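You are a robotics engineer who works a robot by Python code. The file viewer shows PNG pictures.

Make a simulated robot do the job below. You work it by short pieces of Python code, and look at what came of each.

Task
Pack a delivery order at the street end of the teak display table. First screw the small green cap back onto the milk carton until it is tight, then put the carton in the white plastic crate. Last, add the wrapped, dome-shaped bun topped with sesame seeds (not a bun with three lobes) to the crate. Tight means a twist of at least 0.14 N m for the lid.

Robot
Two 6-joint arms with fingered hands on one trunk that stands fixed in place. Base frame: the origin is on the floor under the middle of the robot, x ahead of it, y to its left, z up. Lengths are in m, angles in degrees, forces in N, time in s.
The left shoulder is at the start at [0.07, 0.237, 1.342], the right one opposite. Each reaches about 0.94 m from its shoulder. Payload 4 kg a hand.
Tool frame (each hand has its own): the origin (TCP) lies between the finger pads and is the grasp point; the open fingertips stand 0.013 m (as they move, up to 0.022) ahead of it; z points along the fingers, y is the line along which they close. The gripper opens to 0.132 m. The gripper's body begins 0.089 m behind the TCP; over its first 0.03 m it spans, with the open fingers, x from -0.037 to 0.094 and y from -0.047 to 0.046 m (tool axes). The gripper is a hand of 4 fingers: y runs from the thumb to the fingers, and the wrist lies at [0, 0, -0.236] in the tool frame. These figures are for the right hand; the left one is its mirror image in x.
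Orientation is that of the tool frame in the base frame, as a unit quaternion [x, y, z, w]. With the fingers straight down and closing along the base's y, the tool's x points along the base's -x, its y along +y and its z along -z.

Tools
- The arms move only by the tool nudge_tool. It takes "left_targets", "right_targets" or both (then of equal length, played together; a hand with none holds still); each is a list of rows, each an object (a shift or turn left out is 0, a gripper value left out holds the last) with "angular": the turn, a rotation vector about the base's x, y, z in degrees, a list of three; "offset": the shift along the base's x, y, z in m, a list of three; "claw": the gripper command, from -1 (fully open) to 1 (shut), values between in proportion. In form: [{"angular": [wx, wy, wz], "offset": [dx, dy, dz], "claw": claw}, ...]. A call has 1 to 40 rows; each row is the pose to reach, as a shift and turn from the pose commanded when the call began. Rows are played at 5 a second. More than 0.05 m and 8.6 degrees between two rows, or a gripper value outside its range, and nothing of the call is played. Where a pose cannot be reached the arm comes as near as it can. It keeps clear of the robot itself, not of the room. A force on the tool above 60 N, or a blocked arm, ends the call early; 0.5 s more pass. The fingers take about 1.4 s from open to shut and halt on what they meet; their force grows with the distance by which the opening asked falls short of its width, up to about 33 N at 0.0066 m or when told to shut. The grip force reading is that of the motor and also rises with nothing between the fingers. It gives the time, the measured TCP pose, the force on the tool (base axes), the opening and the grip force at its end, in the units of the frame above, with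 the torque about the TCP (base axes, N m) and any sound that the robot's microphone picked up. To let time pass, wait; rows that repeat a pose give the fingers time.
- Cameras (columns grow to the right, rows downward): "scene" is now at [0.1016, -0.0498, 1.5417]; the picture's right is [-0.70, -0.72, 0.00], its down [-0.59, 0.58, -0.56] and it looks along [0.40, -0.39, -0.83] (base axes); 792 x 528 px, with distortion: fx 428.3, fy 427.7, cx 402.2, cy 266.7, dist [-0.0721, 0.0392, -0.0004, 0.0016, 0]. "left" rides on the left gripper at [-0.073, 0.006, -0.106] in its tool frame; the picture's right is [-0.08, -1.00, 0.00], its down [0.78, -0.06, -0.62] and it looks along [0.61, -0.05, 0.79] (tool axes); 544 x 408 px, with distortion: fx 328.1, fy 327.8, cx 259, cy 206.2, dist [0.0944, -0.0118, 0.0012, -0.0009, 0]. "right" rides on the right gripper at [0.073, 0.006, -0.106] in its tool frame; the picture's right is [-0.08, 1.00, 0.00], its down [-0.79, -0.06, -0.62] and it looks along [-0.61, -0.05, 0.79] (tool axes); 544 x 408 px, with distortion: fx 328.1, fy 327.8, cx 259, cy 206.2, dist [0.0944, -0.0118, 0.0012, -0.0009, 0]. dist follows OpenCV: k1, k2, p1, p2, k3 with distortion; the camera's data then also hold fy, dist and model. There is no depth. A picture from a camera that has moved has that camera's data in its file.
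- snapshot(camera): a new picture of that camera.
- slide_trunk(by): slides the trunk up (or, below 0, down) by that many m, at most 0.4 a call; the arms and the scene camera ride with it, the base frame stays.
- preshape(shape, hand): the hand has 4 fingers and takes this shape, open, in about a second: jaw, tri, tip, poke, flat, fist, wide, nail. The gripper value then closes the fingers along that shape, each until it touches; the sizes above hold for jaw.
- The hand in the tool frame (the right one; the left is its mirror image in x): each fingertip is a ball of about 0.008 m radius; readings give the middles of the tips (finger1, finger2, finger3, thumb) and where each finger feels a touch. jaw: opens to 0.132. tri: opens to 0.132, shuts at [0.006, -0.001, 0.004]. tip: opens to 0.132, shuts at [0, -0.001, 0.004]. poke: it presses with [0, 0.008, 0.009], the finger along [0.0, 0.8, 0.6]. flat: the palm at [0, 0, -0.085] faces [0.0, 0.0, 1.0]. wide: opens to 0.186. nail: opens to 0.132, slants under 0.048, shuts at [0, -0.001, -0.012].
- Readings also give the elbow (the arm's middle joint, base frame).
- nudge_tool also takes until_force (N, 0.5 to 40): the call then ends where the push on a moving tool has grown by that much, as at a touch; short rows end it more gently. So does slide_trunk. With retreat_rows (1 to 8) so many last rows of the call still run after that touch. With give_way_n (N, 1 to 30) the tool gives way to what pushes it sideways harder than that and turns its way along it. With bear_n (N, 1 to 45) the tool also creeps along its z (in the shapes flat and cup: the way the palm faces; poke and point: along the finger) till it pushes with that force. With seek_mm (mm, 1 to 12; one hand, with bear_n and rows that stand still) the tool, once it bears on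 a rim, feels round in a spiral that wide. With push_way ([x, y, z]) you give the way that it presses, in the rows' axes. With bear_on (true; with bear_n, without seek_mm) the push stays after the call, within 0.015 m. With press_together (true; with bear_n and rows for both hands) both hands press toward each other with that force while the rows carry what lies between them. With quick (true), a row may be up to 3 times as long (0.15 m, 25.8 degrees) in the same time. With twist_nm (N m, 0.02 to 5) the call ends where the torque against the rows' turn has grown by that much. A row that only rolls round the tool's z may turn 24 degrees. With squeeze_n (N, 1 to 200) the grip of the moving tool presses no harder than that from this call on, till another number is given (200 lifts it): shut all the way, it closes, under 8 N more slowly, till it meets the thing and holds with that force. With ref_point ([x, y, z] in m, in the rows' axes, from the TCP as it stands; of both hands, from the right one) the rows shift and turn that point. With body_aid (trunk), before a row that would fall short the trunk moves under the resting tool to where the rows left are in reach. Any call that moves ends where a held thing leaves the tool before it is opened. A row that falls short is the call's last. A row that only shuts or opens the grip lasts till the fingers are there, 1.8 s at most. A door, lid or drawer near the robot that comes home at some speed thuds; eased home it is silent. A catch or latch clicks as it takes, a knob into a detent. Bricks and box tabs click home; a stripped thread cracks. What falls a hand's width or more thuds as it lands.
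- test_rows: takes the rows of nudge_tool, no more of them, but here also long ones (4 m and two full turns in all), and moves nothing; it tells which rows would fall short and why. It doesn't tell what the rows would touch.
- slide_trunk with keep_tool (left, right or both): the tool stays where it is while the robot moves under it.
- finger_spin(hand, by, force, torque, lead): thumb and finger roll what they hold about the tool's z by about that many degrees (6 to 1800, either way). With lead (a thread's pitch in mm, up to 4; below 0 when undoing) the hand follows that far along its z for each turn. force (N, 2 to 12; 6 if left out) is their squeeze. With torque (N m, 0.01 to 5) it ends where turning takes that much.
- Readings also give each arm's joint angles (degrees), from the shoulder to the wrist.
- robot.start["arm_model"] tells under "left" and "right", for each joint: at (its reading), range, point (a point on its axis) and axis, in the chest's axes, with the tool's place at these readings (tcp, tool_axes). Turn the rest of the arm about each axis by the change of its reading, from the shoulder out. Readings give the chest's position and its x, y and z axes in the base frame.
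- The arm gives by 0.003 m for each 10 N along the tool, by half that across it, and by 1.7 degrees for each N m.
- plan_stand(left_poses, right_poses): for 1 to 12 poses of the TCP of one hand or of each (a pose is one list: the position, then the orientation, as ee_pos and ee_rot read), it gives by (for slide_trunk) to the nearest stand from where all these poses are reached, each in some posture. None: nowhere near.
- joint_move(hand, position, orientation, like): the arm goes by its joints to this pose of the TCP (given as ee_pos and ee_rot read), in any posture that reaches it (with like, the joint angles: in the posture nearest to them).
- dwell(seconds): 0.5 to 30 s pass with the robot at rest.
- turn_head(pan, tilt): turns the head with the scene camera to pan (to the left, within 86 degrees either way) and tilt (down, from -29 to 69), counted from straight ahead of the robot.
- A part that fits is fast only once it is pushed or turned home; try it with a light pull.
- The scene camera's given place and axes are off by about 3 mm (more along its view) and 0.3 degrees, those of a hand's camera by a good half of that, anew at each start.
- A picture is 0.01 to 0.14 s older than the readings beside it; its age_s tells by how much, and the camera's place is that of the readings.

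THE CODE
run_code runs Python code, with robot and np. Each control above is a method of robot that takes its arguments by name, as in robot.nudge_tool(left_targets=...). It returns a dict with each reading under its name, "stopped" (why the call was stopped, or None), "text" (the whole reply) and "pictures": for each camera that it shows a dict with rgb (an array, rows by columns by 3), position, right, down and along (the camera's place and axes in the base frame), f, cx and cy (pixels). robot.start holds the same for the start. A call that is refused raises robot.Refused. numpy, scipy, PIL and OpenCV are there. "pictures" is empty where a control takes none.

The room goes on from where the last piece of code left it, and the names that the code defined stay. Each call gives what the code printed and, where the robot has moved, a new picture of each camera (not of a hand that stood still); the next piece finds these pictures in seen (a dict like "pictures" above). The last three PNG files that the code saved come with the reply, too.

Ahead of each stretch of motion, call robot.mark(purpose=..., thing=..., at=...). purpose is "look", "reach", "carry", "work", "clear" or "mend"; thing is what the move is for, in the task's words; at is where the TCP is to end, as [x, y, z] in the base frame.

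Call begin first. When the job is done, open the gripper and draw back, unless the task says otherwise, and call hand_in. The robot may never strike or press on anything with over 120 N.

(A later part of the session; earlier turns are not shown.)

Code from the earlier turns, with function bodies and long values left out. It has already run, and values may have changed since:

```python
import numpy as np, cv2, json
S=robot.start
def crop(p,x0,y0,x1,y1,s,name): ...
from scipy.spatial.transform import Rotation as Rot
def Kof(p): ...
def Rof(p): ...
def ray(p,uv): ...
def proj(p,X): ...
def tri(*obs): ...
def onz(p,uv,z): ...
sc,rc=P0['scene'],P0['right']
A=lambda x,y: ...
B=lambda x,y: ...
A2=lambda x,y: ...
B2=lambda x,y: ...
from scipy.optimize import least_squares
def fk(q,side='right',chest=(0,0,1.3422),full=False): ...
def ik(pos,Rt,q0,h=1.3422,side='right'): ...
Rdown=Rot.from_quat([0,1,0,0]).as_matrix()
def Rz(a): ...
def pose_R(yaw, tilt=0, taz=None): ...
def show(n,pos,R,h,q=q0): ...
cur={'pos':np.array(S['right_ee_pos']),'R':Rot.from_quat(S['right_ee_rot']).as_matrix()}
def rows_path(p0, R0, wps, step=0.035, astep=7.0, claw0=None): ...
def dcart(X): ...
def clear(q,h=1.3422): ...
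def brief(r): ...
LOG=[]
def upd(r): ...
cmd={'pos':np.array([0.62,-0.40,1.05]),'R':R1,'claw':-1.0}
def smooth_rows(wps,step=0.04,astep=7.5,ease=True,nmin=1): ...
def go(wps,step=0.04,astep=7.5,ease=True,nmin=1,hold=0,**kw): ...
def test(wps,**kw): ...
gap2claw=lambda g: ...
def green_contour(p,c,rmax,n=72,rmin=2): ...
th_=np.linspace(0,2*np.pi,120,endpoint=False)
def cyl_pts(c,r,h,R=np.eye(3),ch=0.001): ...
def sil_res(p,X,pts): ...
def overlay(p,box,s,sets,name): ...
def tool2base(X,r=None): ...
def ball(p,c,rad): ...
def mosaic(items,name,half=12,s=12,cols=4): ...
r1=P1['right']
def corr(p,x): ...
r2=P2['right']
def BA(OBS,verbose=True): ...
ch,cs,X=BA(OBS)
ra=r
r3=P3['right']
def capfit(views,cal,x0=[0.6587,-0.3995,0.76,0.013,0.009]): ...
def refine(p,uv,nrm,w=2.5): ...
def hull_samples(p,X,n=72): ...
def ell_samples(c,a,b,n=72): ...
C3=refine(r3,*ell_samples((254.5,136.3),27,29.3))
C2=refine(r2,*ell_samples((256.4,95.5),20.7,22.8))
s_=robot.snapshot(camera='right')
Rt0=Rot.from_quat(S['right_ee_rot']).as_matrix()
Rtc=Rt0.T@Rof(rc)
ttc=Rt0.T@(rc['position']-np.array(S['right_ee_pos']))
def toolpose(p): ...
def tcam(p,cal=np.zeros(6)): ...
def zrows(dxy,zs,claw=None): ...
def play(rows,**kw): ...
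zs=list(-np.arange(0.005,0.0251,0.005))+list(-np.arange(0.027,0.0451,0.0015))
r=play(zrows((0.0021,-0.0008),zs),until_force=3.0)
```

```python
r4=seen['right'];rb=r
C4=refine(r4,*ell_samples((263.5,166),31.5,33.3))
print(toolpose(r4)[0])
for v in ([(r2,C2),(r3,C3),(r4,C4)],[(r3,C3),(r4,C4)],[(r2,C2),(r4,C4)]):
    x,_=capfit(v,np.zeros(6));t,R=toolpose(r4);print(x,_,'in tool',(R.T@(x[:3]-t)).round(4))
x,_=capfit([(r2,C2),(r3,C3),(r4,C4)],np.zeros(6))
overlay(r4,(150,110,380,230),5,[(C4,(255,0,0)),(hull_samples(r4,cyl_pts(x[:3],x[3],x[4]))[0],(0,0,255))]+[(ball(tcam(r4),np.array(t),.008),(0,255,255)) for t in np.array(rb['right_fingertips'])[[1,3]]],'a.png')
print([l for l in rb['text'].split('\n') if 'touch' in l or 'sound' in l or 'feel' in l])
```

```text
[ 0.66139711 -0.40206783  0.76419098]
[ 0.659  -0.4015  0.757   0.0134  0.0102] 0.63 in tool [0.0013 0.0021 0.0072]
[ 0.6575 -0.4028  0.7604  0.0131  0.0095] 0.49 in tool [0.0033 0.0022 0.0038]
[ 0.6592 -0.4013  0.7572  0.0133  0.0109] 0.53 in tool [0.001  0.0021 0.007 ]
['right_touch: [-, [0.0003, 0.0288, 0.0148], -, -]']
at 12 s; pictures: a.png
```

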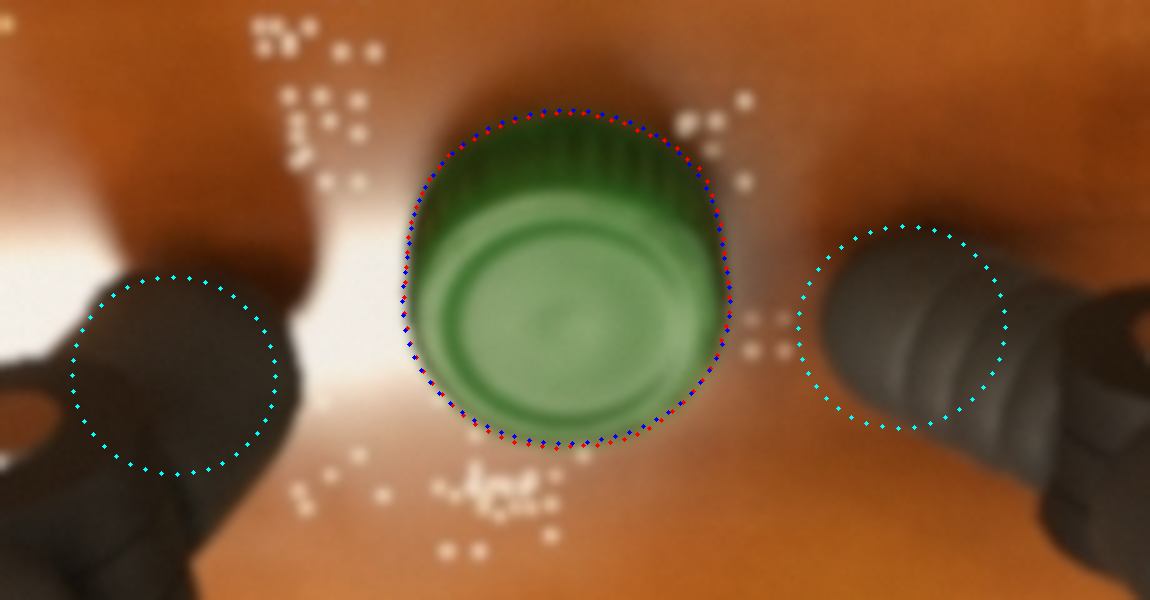

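```python
cmd['pos'],cmd['R']=toolpose(r4)[0],pose_R(45)
d=[-0.0033,-0.0009,0.0]
rows=[{'offset':[-0.0022,-0.0006,0.0003],'claw':gap2claw(0.040)},{'offset':d,'claw':gap2claw(0.036)},{'offset':d,'claw':1.0},{'offset':d,'claw':1.0},{'offset':d,'claw':1.0}]
r=play(rows,squeeze_n=8);rg=r
print([l for l in r['text'].split('\n') if 'touch' in l or 'sound' in l or 'mean' in l])
```

```text
stopped None
clock 14.4
right_ee_pos [0.6582, -0.3997, 0.7641]
right_ee_rot [-0.382, 0.924, 0.001, 0.0]
right_force [-0.8, -0.3, 1.5]
right_torque [-0.01, -0.04, 0.01]
right_finger_gap 0.0267
right_grip_force 8.0
right_fingertips [[0.0222, 0.0846, 0.0007], [0.0003, 0.0185, 0.0048], [-0.023, 0.0834, 0.0015], [-0.0005, -0.0223, 0.0031]]
right_joint angles [48.7, 13.8, 0.0, 22.3, 9.6, -72.2, -148.4]
chest position [0.0006, -0.0005, 1.3425]
['left_mean force: [-0.07, 0.04, 0.13]', 'right_mean force: [-0.03, -0.11, 0.6]', 'right_touch: [-, [0.0016, 0.0117, 0.004], -, [0.0013, -0.0148, 0.004]]']
at 14 s; pictures: scene, right
```

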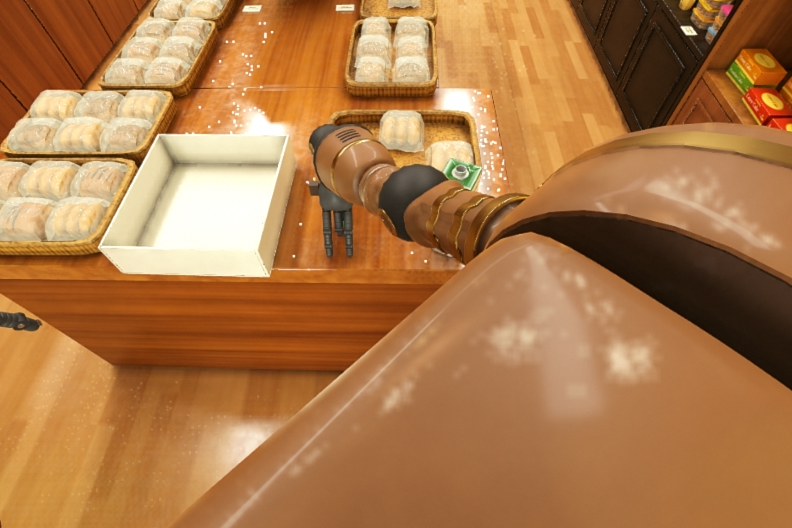

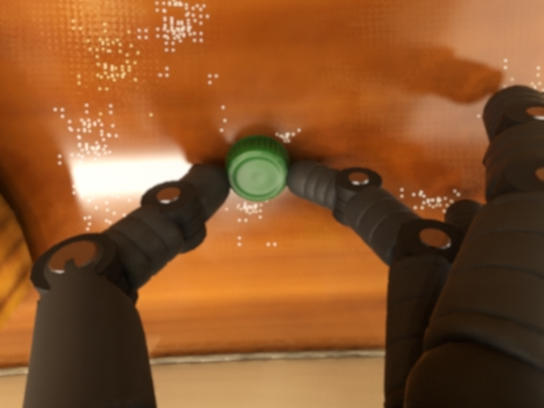

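```python
r5=seen['right'];print(toolpose(r5)[0],Rot.from_matrix(toolpose(r5)[1]).as_quat())
def cap_in_tool(p,c0,free_tilt=False,ztop=None,h=0.0102,r=0.0133):
    tc=tcam(p);x=np.array(c0,float)
    for it in range(2):
        Q,N=hull_samples(tc,cyl_pts(x[:3],r,h,Rdown));C=refine(p,Q,N)
        if ztop is None:
            s=least_squares(lambda y:sil_res(tc,cyl_pts(y,r,h,Rdown),C),x,x_scale=.001,loss='cauchy',f_scale=.3);x=s.x
        else:
            s=least_squares(lambda y:sil_res(tc,cyl_pts([y[0],y[1],ztop],r,h,Rdown),C),x[:2],x_scale=.001,loss='cauchy',f_scale=.3);x=np.r_[s.x,ztop]
    return x,C
c5,C5=cap_in_tool(r5,[0.002,-0.0002,0.004]);print(c5.round(4));print(cap_in_tool(r5,[0.002,-0.0002,0.004],ztop=0.0035)[0].round(4))
overlay(r5,(180,120,340,220),7,[(C5,(255,0,0)),(hull_samples(tcam(r5),cyl_pts(c5,.0133,.0102,Rdown))[0],(0,0,255))]+[(ball(tcam(r5),np.array(t),.008),(0,255,255)) for t in np.array(rg['right_fingertips'])[[1,3]]]+[(proj(tcam(r5),[[0.0016,0.0117,0.004],[0.0013,-0.0148,0.004]]),(255,255,0))],'a.png')
```

```text
[ 0.65847526 -0.39979153  0.76457662] [-0.38310448  0.92370321  0.00142632  0.00113804]
[ 0.0011 -0.0003  0.0055]
[ 0.0021 -0.0003  0.0035]
at 14 s; pictures: a.png
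```

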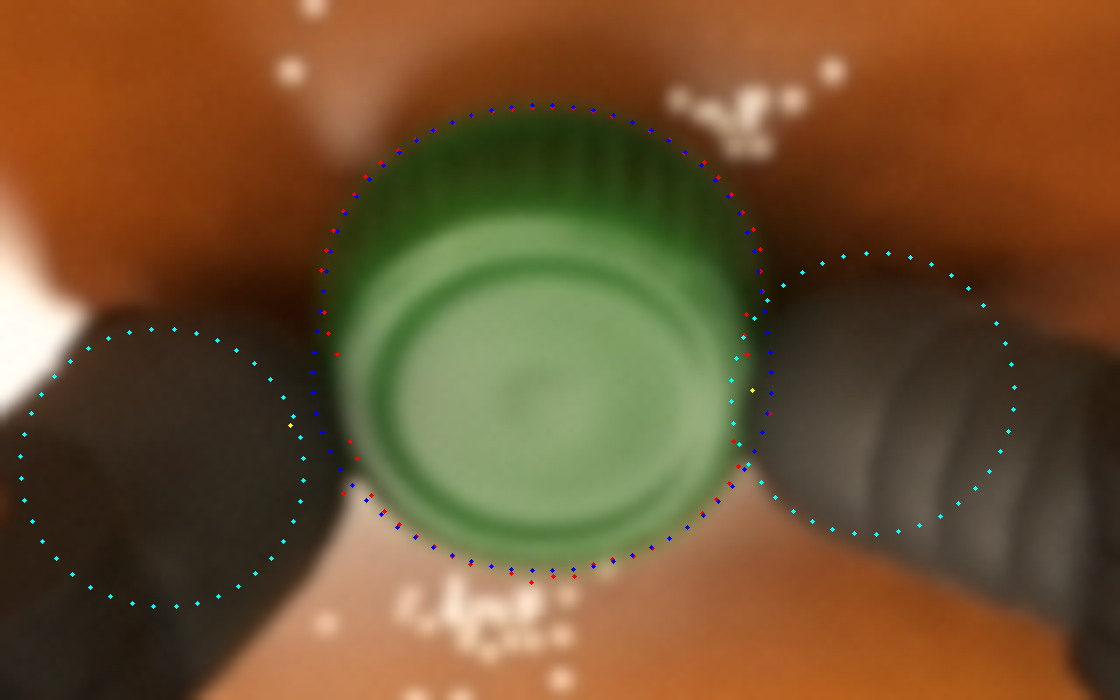

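```python
for p,a,b in [(corr(sc,cs),A(657,848),A(790,893)),(rc,B(645,190),B(574,55))]:
    print(onz(p,a,0.75),onz(p,b,0.75))
for z in (0.975,0.98,0.985,0.99): print(z,onz(corr(sc,cs),A(803,447),z),onz(rc,B(419,351),z))
cmd['pos'],cmd['R']=np.array([0.6575,-0.4012,0.7643]),pose_R(45)
SP=np.array([0.451,-0.542])
def az(a): return np.array([np.cos(np.radians(a)),np.sin(np.radians(a))])
wps=[([0.657,-0.402,0.795],pose_R(45)),([0.635,-0.44,0.93],pose_R(45,6,0)),([0.57,-0.485,1.04],pose_R(48,6,0)),([*(SP+0.035*az(52)),1.055],pose_R(52))]
rows,end=smooth_rows(wps);q=cur['q']
for w in rows:
    p=cmd['pos']+w['offset'];R=Rot.from_rotvec(np.radians(w['angular'])).as_matrix()@cmd['R'];q,e=ik(p,R,q);print(p.round(3),q,e,clear(q))
test(wps)
```

```text
[ 0.4694 -0.4978  0.75  ] [ 0.41   -0.5223  0.75  ]
[ 0.4668 -0.5023  0.75  ] [ 0.4089 -0.5246  0.75  ]
0.975 [ 0.4549 -0.5459  0.975 ] [ 0.4516 -0.5466  0.975 ]
0.98 [ 0.4518 -0.5415  0.98  ] [ 0.4496 -0.5446  0.98  ]
0.985 [ 0.4487 -0.5371  0.985 ] [ 0.4476 -0.5426  0.985 ]
0.99 [ 0.4456 -0.5327  0.99  ] [ 0.4457 -0.5405  0.99  ]
[ 0.657 -0.402  0.785] [  45.    14.4    0.    32.4   10.3  -78.6 -147.4] 0.0 (np.float64(0.109), np.float64(0.089))
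[ 0.655 -0.405  0.822] [  40.6   15.8    0.    46.2   12.2  -86.8 -145.9] 0.0 (np.float64(0.105), np.float64(0.086))
[ 0.651 -0.414  0.858] [  37.8   18.1    0.    56.4   14.7  -92.7 -144.9] 0.0 (np.float64(0.095), np.float64(0.083))
[ 0.644 -0.427  0.894] [  35.9   20.9    0.    64.5   17.8  -97.4 -143.9] 0.0 (np.float64(0.082), np.float64(0.084))
[ 0.636 -0.439  0.928] [  34.5   24.     0.    71.2   21.4 -101.2 -142.7] 0.0 (np.float64(0.068), np.float64(0.09))
[ 0.624 -0.451  0.963] [  34.4   27.1    0.    76.2   24.7 -106.  -142.3] 0.0 (np.float64(0.064), np.float64(0.1))
[ 0.607 -0.464  1.   ] [  34.1   31.1    0.    81.5   29.2 -110.7 -141.3] 0.0 (np.float64(0.081), np.float64(0.108))
[ 0.586 -0.477  1.029] [  32.9   35.8    0.    86.4   34.8 -114.  -139.7] 0.0 (np.float64(0.065), np.float64(0.116))
[ 0.562 -0.488  1.043] [  30.1   40.9    0.    90.7   41.2 -115.  -137.9] 0.006 (np.float64(0.057), np.float64(0.128))
[ 0.53  -0.499  1.05 ] [  25.9   47.2    0.    94.9   49.2 -115.  -135.8] 0.018 (np.float64(0.054), np.float64(0.148))
[ 0.492 -0.51   1.054] [  20.4   54.6    0.    99.1   57.7 -114.5 -133.2] 0.0 (np.float64(0.041), np.float64(0.171))
[ 0.473 -0.514  1.055] [  16.3   59.7    0.   101.4   63.2 -111.8 -131.5] 0.0 (np.float64(0.037), np.float64(0.188))
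12 every row is in reach
right fingertips at the last pose, as now bent (base frame): [[0.392, -0.481, 1.054], [0.458, -0.503, 1.051], [0.42, -0.445, 1.054], [0.49, -0.528, 1.052]]
at 14 s; pictures: scene
```

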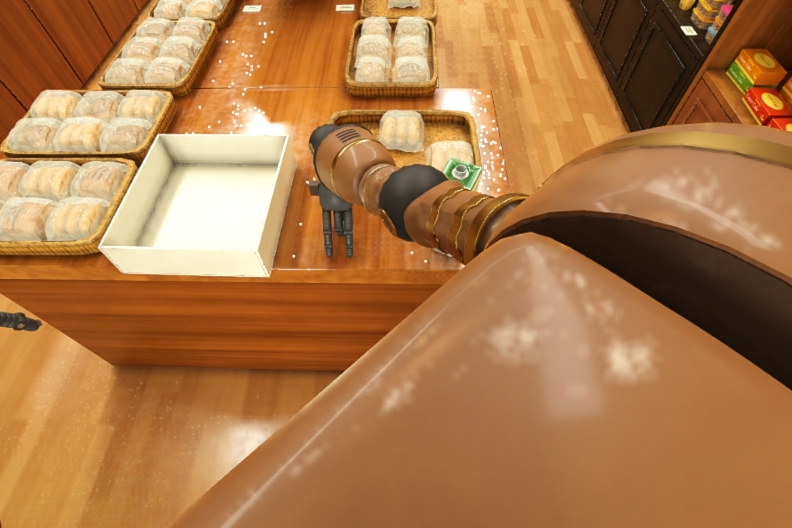

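```python
robot.mark(purpose='carry',thing='small green cap',at=[0.451,-0.542,0.99])
wps=[([0.657,-0.402,0.795],pose_R(45)),([0.64,-0.445,0.93],pose_R(45,7,0)),([0.575,-0.495,1.04],pose_R(48,9,0)),([*(SP+0.038*az(52)),1.045],pose_R(52))]
r=go(wps,hold=1);rA=r
print([l for l in r['text'].split('\n') if 'touch' in l or 'sound' in l or 'mean' in l])
```

```text
stopped None
clock 17.6
right_ee_pos [0.474, -0.5108, 1.0473]
right_ee_rot [-0.439, 0.899, 0.002, 0.001]
right_force [0.5, -0.4, 0.5]
right_torque [-0.01, -0.02, -0.01]
right_finger_gap 0.0262
right_grip_force 7.5
right_fingertips [[0.0231, 0.0791, 0.0032], [-0.0002, 0.0166, 0.004], [-0.023, 0.0789, 0.0028], [-0.0005, -0.0223, 0.0031]]
right_joint angles [16.0, 58.8, 0.0, 101.6, 62.4, -111.7, -131.3]
chest position [0.0006, -0.0008, 1.3425]
['right_touch: [-, [0.0012, 0.0109, 0.0045], -, [0.0005, -0.015, 0.0051]]']
at 18 s; pictures: scene, right
```

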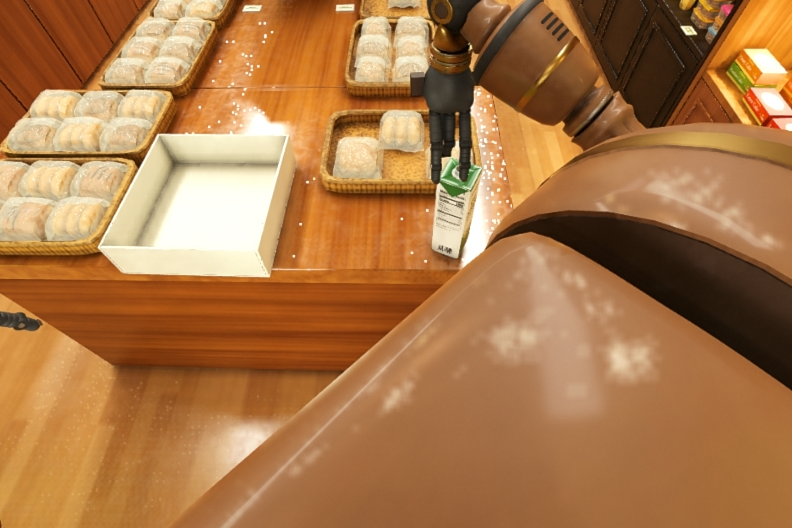

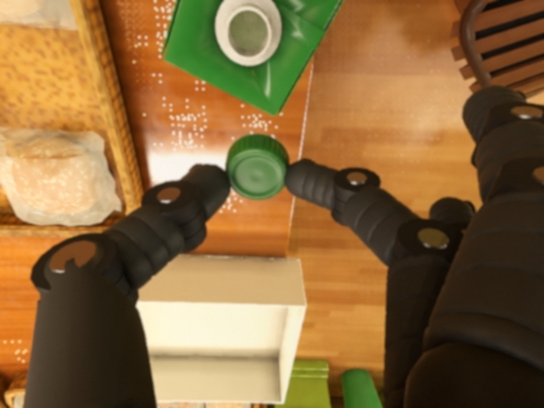

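```python
r6=seen['right'];s6=seen['scene'];print(toolpose(r6)[0])
crop(r6,195,0,305,90,10,'a.png')
c6,C6=cap_in_tool(r6,c5);print(c6.round(4),cap_in_tool(r6,c5,ztop=0.0055)[0].round(4))
overlay(r6,(180,120,340,220),7,[(C6,(255,0,0)),(hull_samples(tcam(r5),cyl_pts(c5,.0133,.0102,Rdown))[0],(0,0,255))],'b.png')
crop(rc,115,88,171,140,18,'c.png')
```

```text
[ 0.47579009 -0.51078986  1.04776247]
[ 0.0008 -0.0004  0.0071] [ 0.0016 -0.0003  0.0055]
at 18 s; pictures: a.png, b.png, c.png
```

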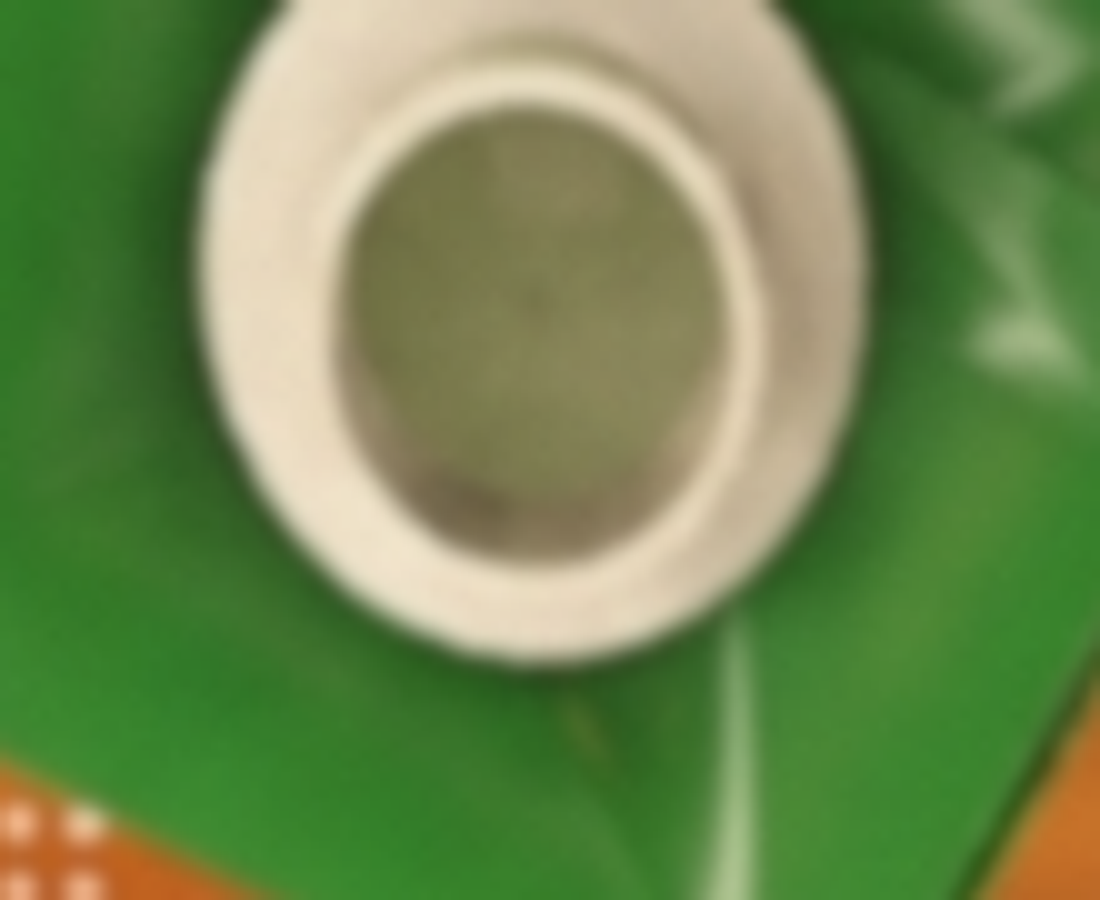

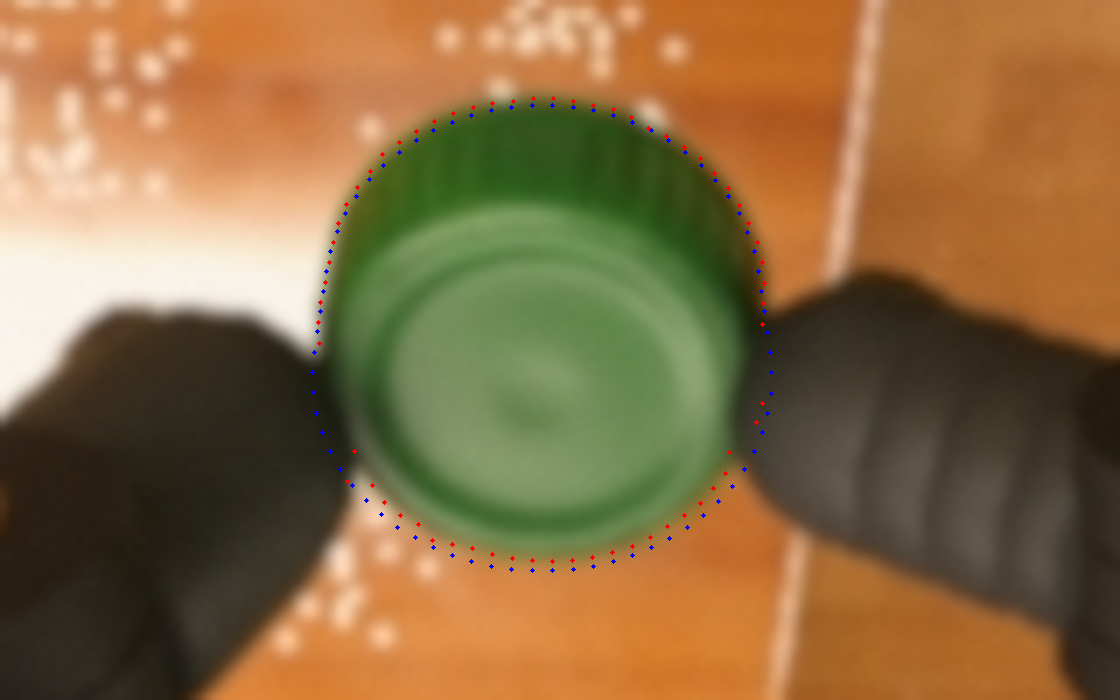

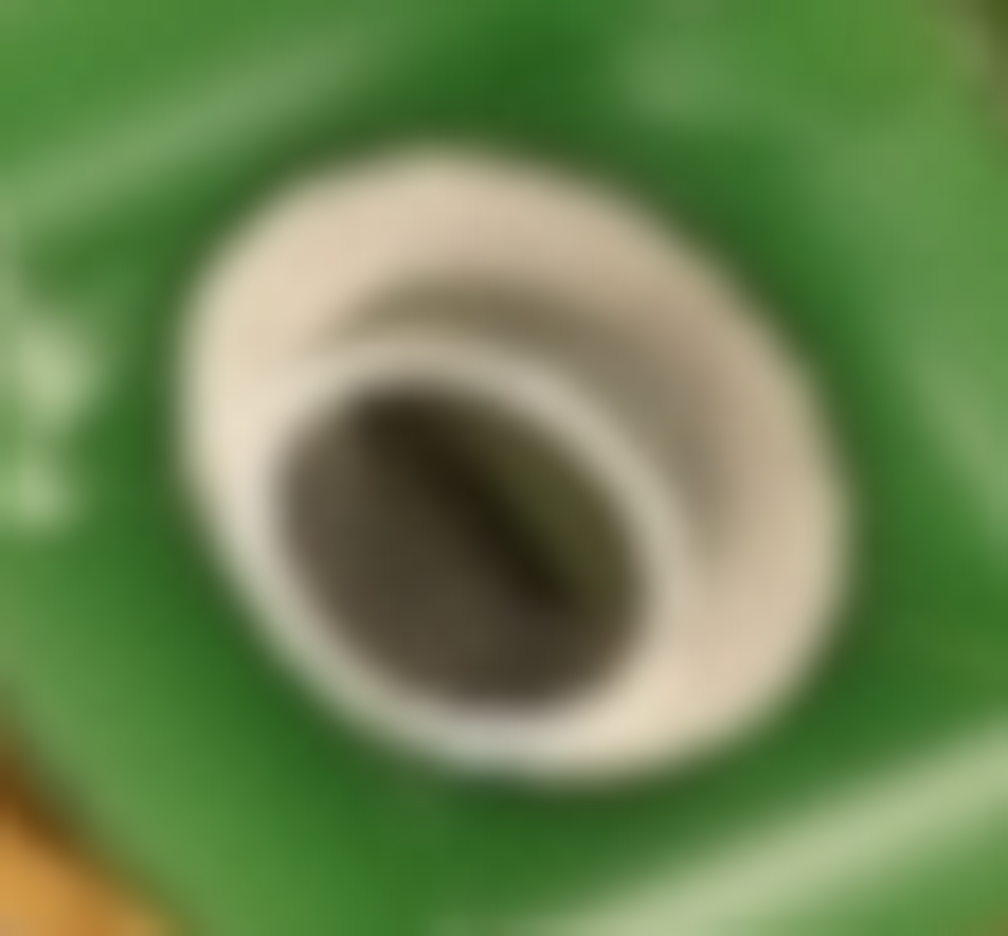

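```python
def circ(c,r): return np.array(c)+r*np.c_[np.cos(th_),np.sin(th_),0*th_]
def rimfit(views,cal,x0):
    f=lambda x:np.concatenate([sil_res(corr(p,cal),circ(x[:3],x[3]),C) for p,C in views])
    s=least_squares(f,x0,x_scale=.001,loss='soft_l1',f_scale=.3);return s.x,round(float(np.std(s.fun)),2)
I6=refine(r6,*ell_samples((247.8,33.0),19.8,23.2),w=2)
x=np.array([0.4515,-0.544,0.978,0.009])
ctr=np.array([115+461/18-.5,88+549/18-.5]);Q=cv2.ellipse2Poly((0,0),(1110,850),35,0,355,5)/100.+ctr;T=np.roll(Q,-1,0)-np.roll(Q,1,0);N=np.c_[T[:,1],-T[:,0]];N/=np.linalg.norm(N,axis=1)[:,None]
I0=refine(rc,Q,N,w=1.6)
xs,e=rimfit([(r6,I6),(rc,I0)],np.zeros(6),x);print(xs.round(4),e)
for z in (0.97,0.975,0.98,0.985):
    s=least_squares(lambda y:sil_res(r6,circ([y[0],y[1],z],y[2]),I6),[0.45,-0.54,0.009],x_scale=.001);print(z,s.x.round(4),onz(corr(sc,cs),A(803,447),z))
overlay(r6,(195,0,305,90),8,[(I6,(255,0,0)),(proj(r6,circ(xs[:3],xs[3])),(0,0,255))],'a.png')
overlay(rc,(115,88,171,140),14,[(I0,(255,0,0)),(proj(rc,circ(xs[:3],xs[3])),(0,0,255))],'b.png')
```

```text
[ 0.4522 -0.5435  0.9808  0.0093] 0.91
0.97 [ 0.4539 -0.5422  0.0099] [ 0.4581 -0.5503  0.97  ]
0.975 [ 0.4532 -0.5428  0.0097] [ 0.4549 -0.5459  0.975 ]
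0.98 [ 0.4524 -0.5434  0.0094] [ 0.4518 -0.5415  0.98  ]
0.985 [ 0.4517 -0.544   0.0091] [ 0.4487 -0.5371  0.985 ]
at 18 s; pictures: a.png, b.png
```

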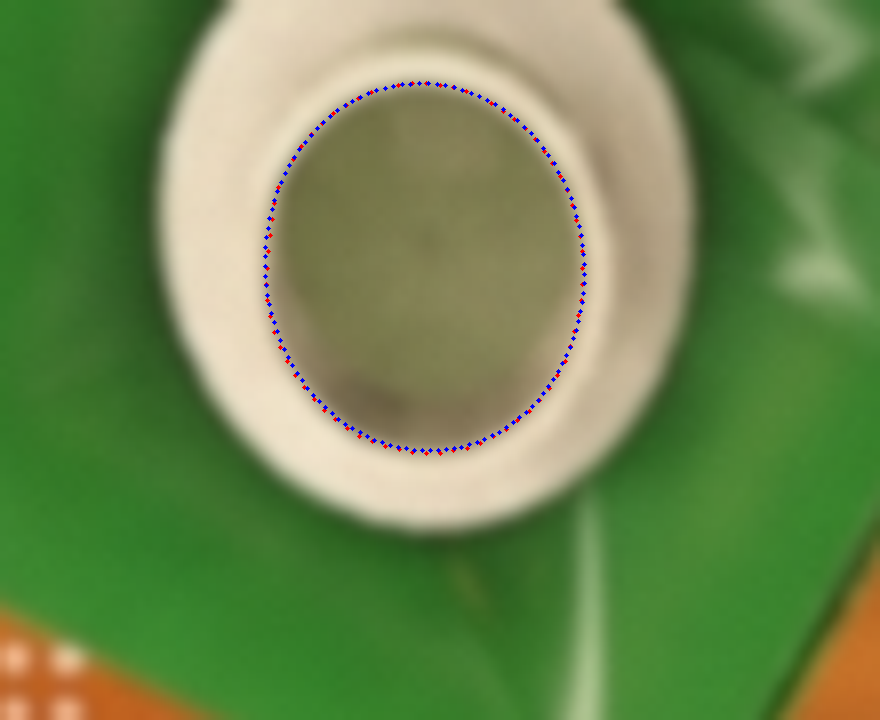

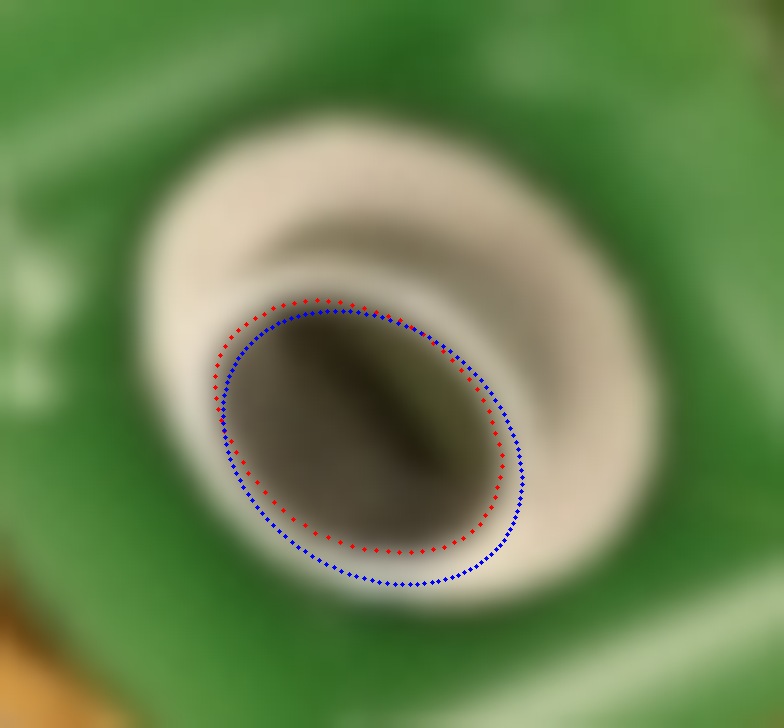

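```python
cmd['pos']=toolpose(r6)[0]+[0,0,-0.001]
r=go([([0.4517,-0.5427,1.007],pose_R(82))],step=0.02,hold=2);rB=r
print([l for l in r['text'].split('\n') if 'touch' in l or 'sound' in l or 'mean' in l or 'allow' in l])
```

```text
stopped None
clock 19.3
right_ee_pos [0.4506, -0.542, 1.006]
right_ee_rot [-0.656, 0.755, 0.003, -0.002]
right_force [0.5, 0.3, -0.6]
right_torque [-0.03, -0.03, -0.02]
right_finger_gap 0.0262
right_grip_force 7.8
right_fingertips [[0.0229, 0.0775, 0.0041], [-0.001, 0.016, 0.0038], [-0.0228, 0.0778, 0.0043], [-0.0005, -0.0223, 0.0031]]
right_joint angles [4.0, 67.5, 0.0, 99.9, 68.5, -98.0, -162.7]
chest position [0.0007, -0.0006, 1.3425]
['left_mean force: [-0.19, 0.03, 0.59]', 'right_mean force: [-0.25, -0.15, -0.36]', 'right_touch: [-, [0.0011, 0.0108, 0.0039], -, [0.0005, -0.0166, 0.0062]]', "right joints allow a turn about the tool's z of: [330.0, -10.0]"]
at 19 s; pictures: scene, right
```

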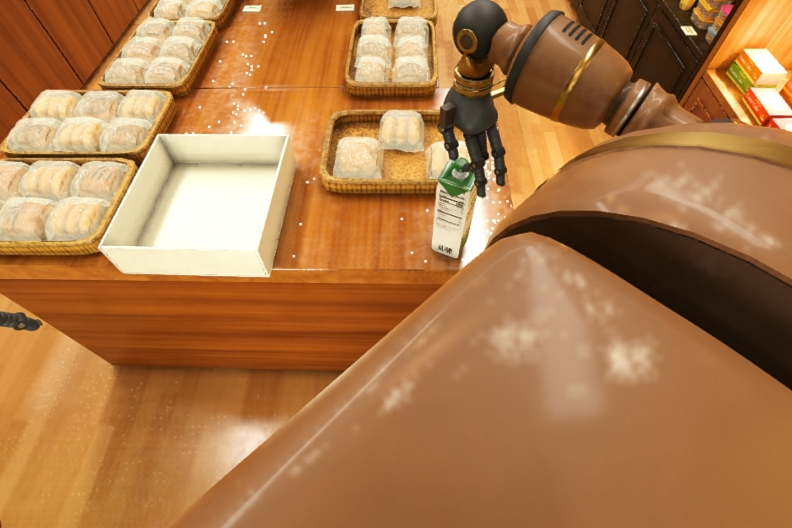

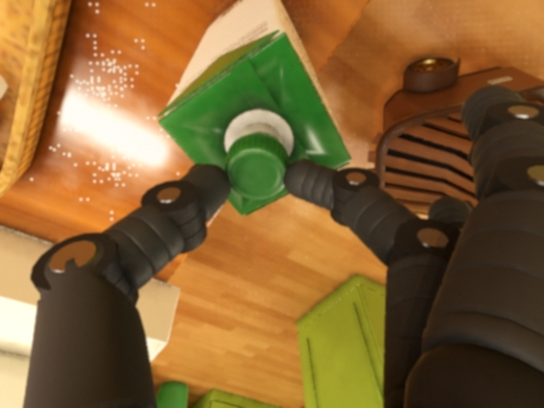

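```python
r7=seen['right'];s7=seen['scene'];t7,R7=toolpose(r7);print(t7)
# flange in r6
Q,N=ell_samples((247.8,26.5),33.5,39.5);k=Q[:,1]>4;F6=refine(r6,Q[k],N[k],w=2.5)
Q,N=ell_samples((258.3,141),35,32);k=Q[:,1]<146;F7=refine(r7,Q[k],N[k],w=2.5)
xf,e=rimfit([(r6,F6),(r7,F7)],np.zeros(6),[0.4525,-0.5433,0.97,0.017]);print('flange',xf.round(4),e)
for z in (0.966,0.968,0.97,0.972):
    print(z,[least_squares(lambda y:sil_res(p,circ([y[0],y[1],z],y[2]),C),[0.45,-0.54,0.017],x_scale=.001).x.round(4) for p,C in ((r6,F6),(r7,F7))])
crop(r7,205,95,315,205,10,'b.png')
overlay(r7,(205,95,315,205),10,[(F7,(255,0,0)),(proj(r7,circ([0.4525,-0.5433,0.979],0.0113)),(0,0,255)),(proj(r7,circ([0.4525,-0.5433,0.979],0.0094)),(0,255,255)),(hull_samples(tcam(r7),cyl_pts(c6,.0133,.0102,Rdown))[0],(255,255,0))],'a.png')
crop(s7,425,135,505,215,12,'c.png')
```

```text
[ 0.4512139  -0.54231735  1.00533864]
flange [ 0.451  -0.5443  0.9739  0.0164] 1.07
0.966 [array([ 0.453 , -0.543 ,  0.0167]), array([ 0.4512, -0.5409,  0.0168])]
0.968 [array([ 0.4527, -0.5432,  0.0165]), array([ 0.451 , -0.5419,  0.0166])]
0.97 [array([ 0.4524, -0.5434,  0.0163]), array([ 0.4508, -0.5429,  0.0164])]
0.972 [array([ 0.4521, -0.5437,  0.0161]), array([ 0.4506, -0.5439,  0.0161])]
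at 19 s; pictures: b.png, a.png, c.png
```

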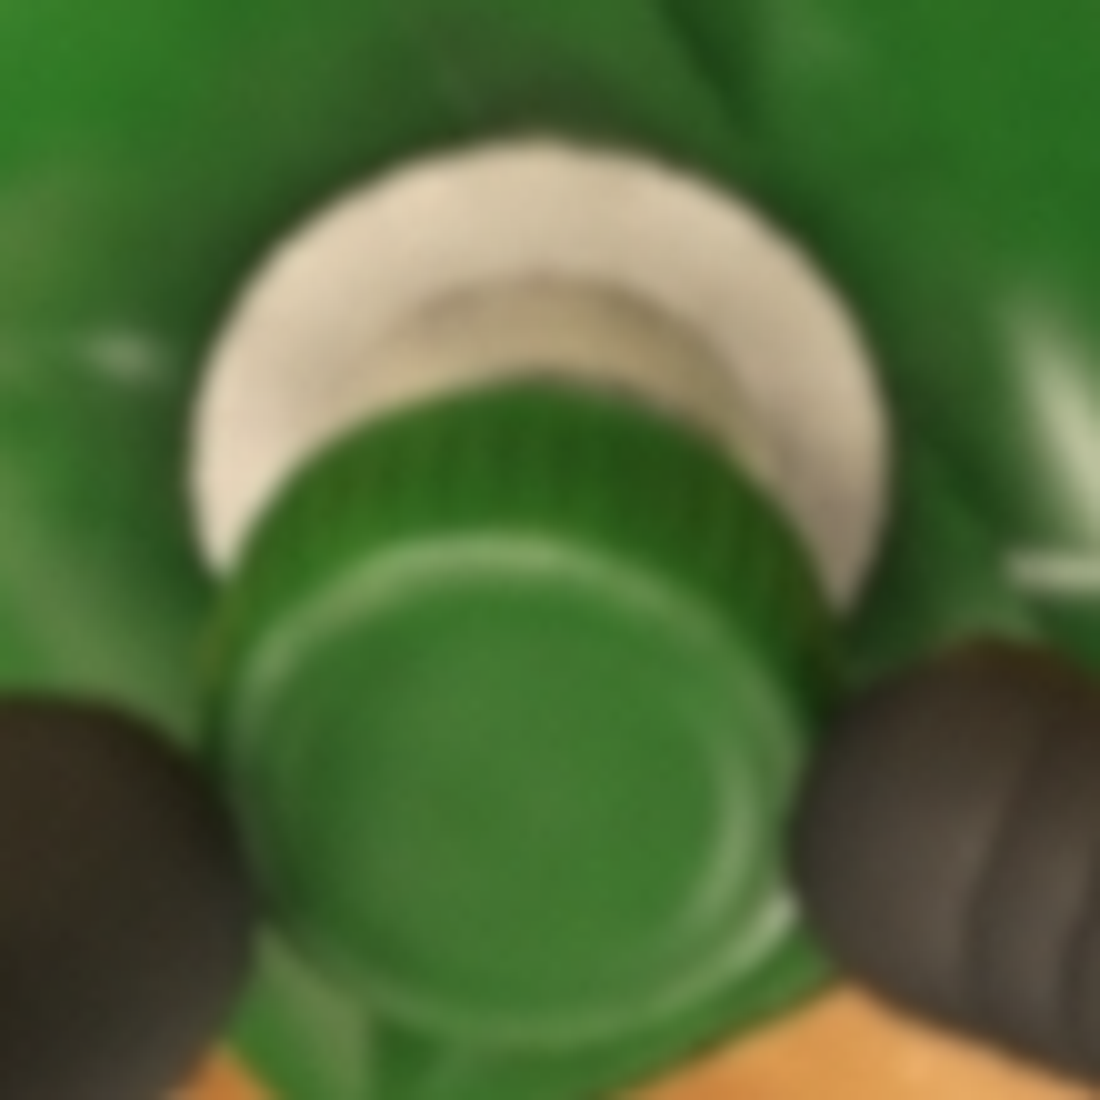

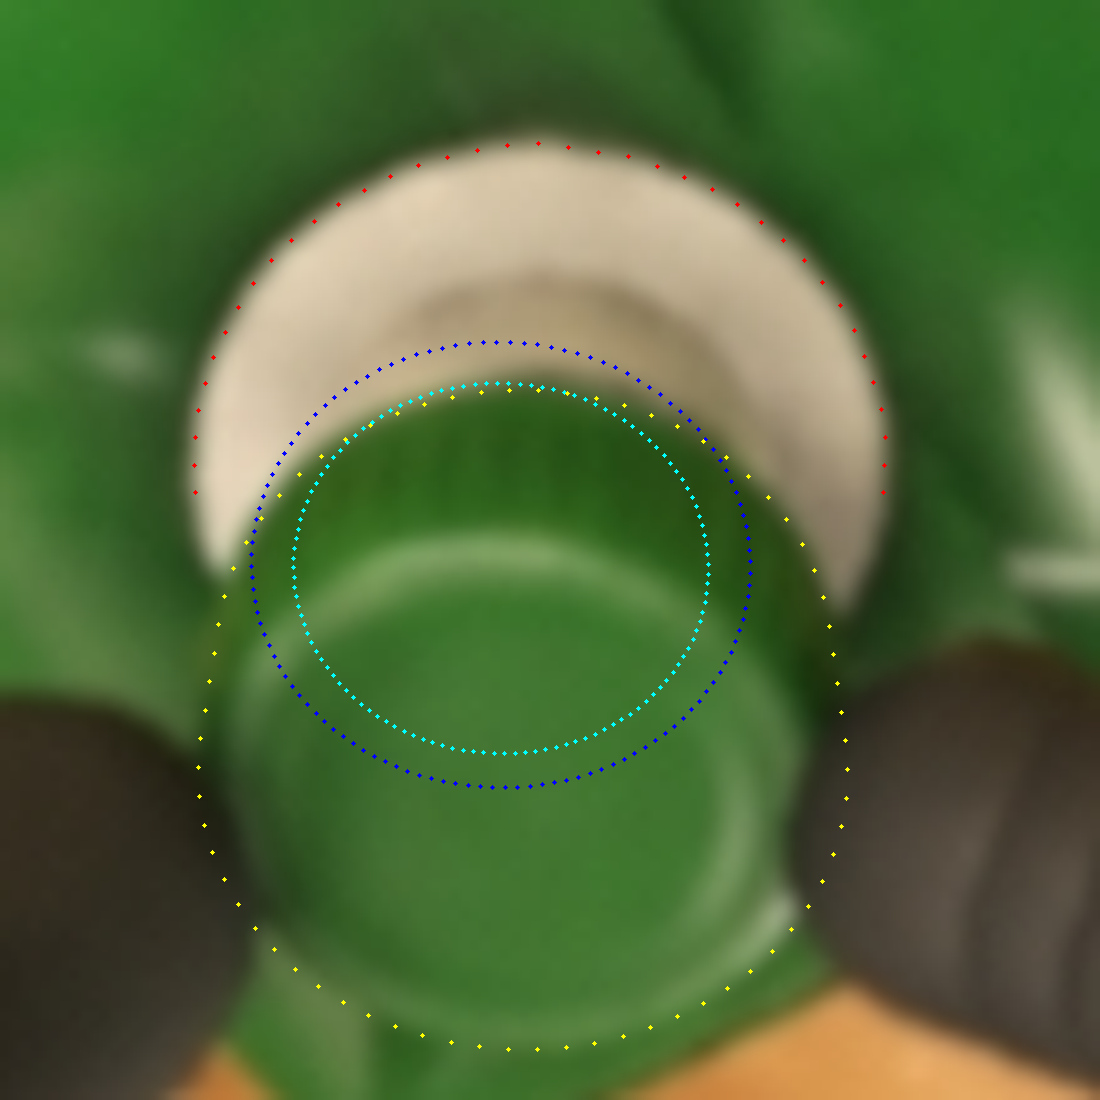

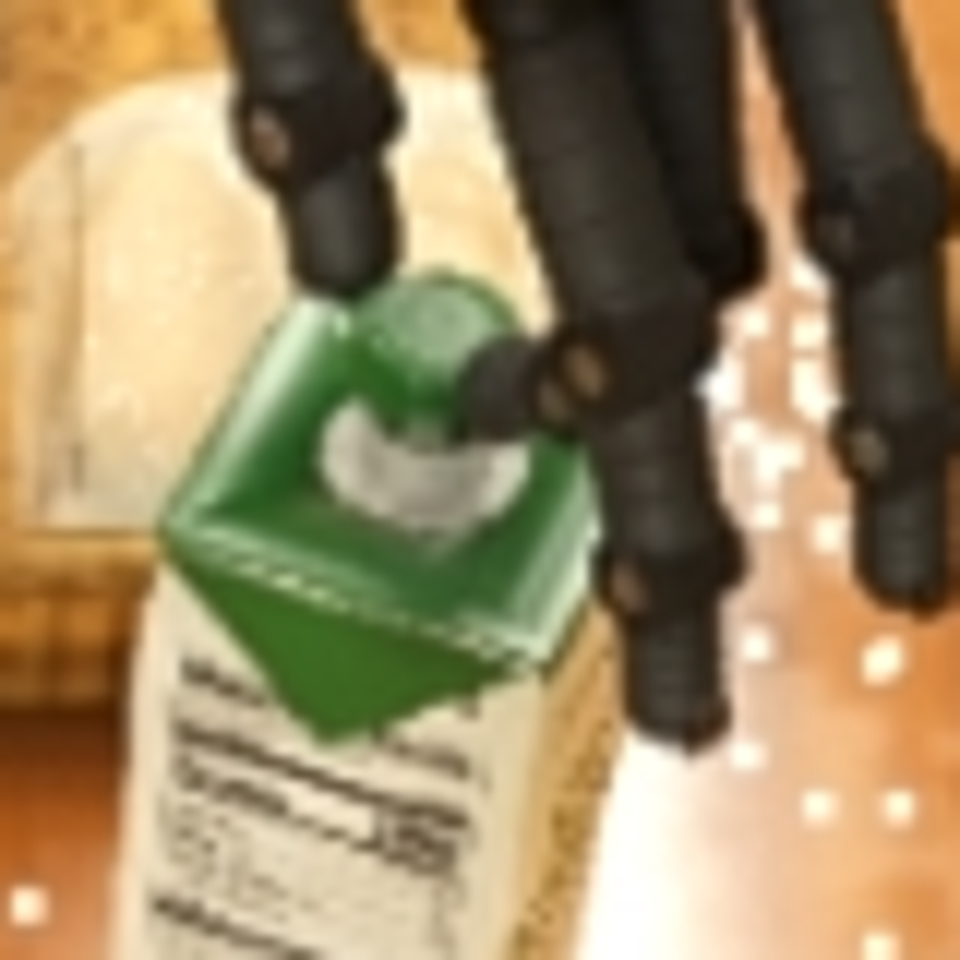

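```python
sc7=corr(s7,cs)
capb=t7+R7@np.array([0.0012,-0.0004,0.0065]);print('cap top',capb)
print(proj(sc7,[capb,[0.4507,-0.5432,0.9705],[0.4507,-0.5432,capb[2]]]))
overlay(s7,(435,145,490,195),18,[(proj(sc7,circ(capb,0.0125))[::3],(255,255,0)),(proj(sc7,circ([0.4507,-0.5432,0.9705],0.0164))[::3],(255,0,0))],'a.png')
```

```text
cap top [ 0.45142201 -0.54353984  0.99883386]
[[462.41074791 160.77542007]
 [460.92283252 172.39064867]
 [462.58678376 161.05772597]]
at 19 s; pictures: a.png
```

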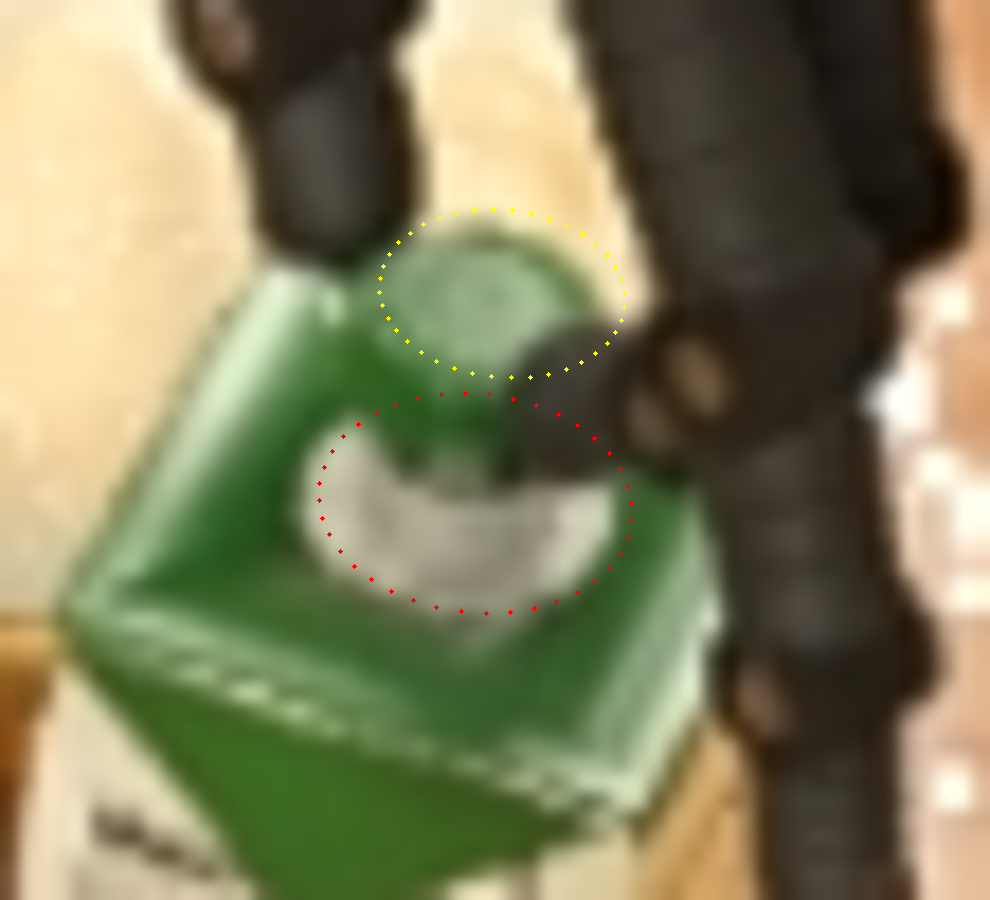

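```python
robot.mark(purpose='carry',thing='small green cap',at=[0.4507,-0.5422,0.99])
r=play(zrows((-0.0006,0.0002),-np.r_[0.003,0.006,np.arange(0.0075,0.0201,0.00125)]),until_force=2.5);rC=r
def extra(r): print([l for l in r['text'].split('\n') if any(k in l for k in('touch','sound','right_mean','allow','click','heard'))])
extra(r)
```

```text
stopped stopped in row 8 (right hand): the force on the tool changed by as much as was asked; the commanded pose now lies on the row's line, as far along as the tool got
clock 21.4
right_ee_pos [0.4495, -0.5424, 0.9956]
right_ee_rot [-0.656, 0.755, 0.002, -0.002]
right_force [0.1, 1.4, 1.1]
right_torque [-0.02, -0.04, 0.01]
right_finger_gap 0.0259
right_grip_force 8.1
right_fingertips [[0.0229, 0.0775, 0.0041], [-0.001, 0.016, 0.0038], [-0.0228, 0.0778, 0.0043], [-0.0005, -0.0223, 0.0031]]
right_joint angles [3.0, 67.0, 0.0, 99.6, 67.8, -96.9, -163.0]
chest position [0.0007, -0.0004, 1.3425]
['right_touch: [-, [0.001, 0.0101, 0.0061], -, [0.0005, -0.0159, 0.0058]]', "right joints allow a turn about the tool's z of: [330.0, -10.0]"]
at 21 s; pictures: scene, right
```

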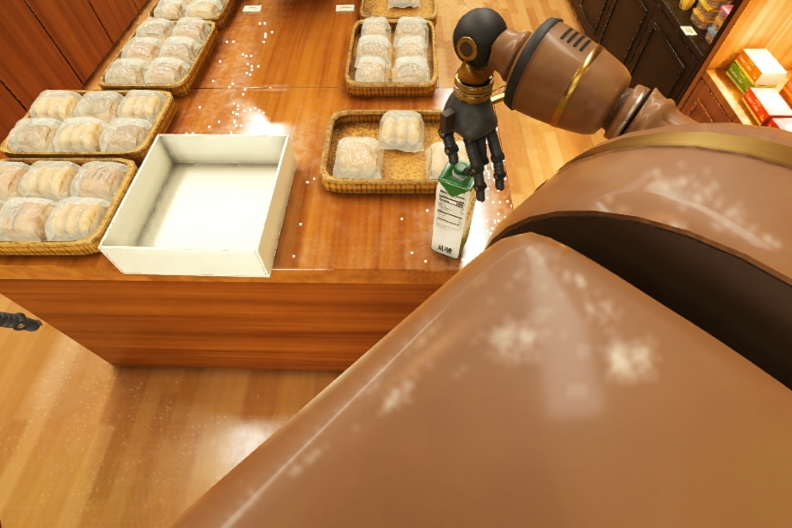

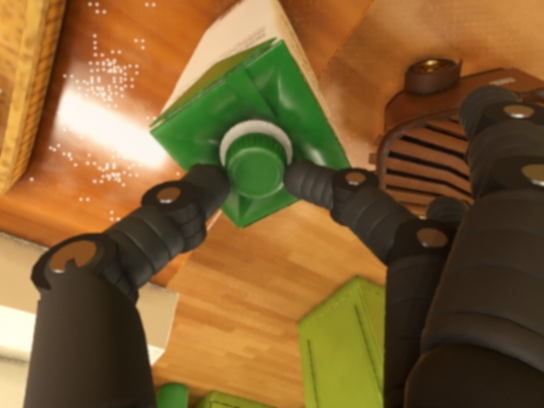

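```python
r8=seen['right'];t8,R8=toolpose(r8);print(t8)
Q,N=ell_samples((256,151.5),36,32);k=Q[:,1]<156;F8=refine(r8,Q[k],N[k],w=2.2)
for z in (0.968,0.97,0.972,0.974):
    y=least_squares(lambda y:sil_res(r8,circ([y[0],y[1],z],y[2]),F8),[0.45,-0.54,0.017],x_scale=.001).x
    print(z,y.round(4),'tool',(R8.T@(np.r_[y[:2],z]-t8)).round(4))
overlay(r8,(205,100,315,210),10,[(F8,(255,0,0)),(hull_samples(tcam(r7),cyl_pts(c6,.0133,.0102,Rdown))[0],(255,255,0))],'a.png')
crop(seen['scene'],435,145,490,195,18,'c.png')
```

```text
[ 0.44991201 -0.54256589  0.99442068]
0.968 [ 0.451  -0.5423  0.0165] tool [-0.0003 -0.0012  0.0264]
0.97 [ 0.4508 -0.5434  0.0163] tool [ 0.0008 -0.0011  0.0244]
0.972 [ 0.4505 -0.5445  0.016 ] tool [ 0.0019 -0.001   0.0224]
0.974 [ 0.4503 -0.5456  0.0158] tool [ 0.003  -0.0008  0.0204]
at 21 s; pictures: a.png, c.png
```

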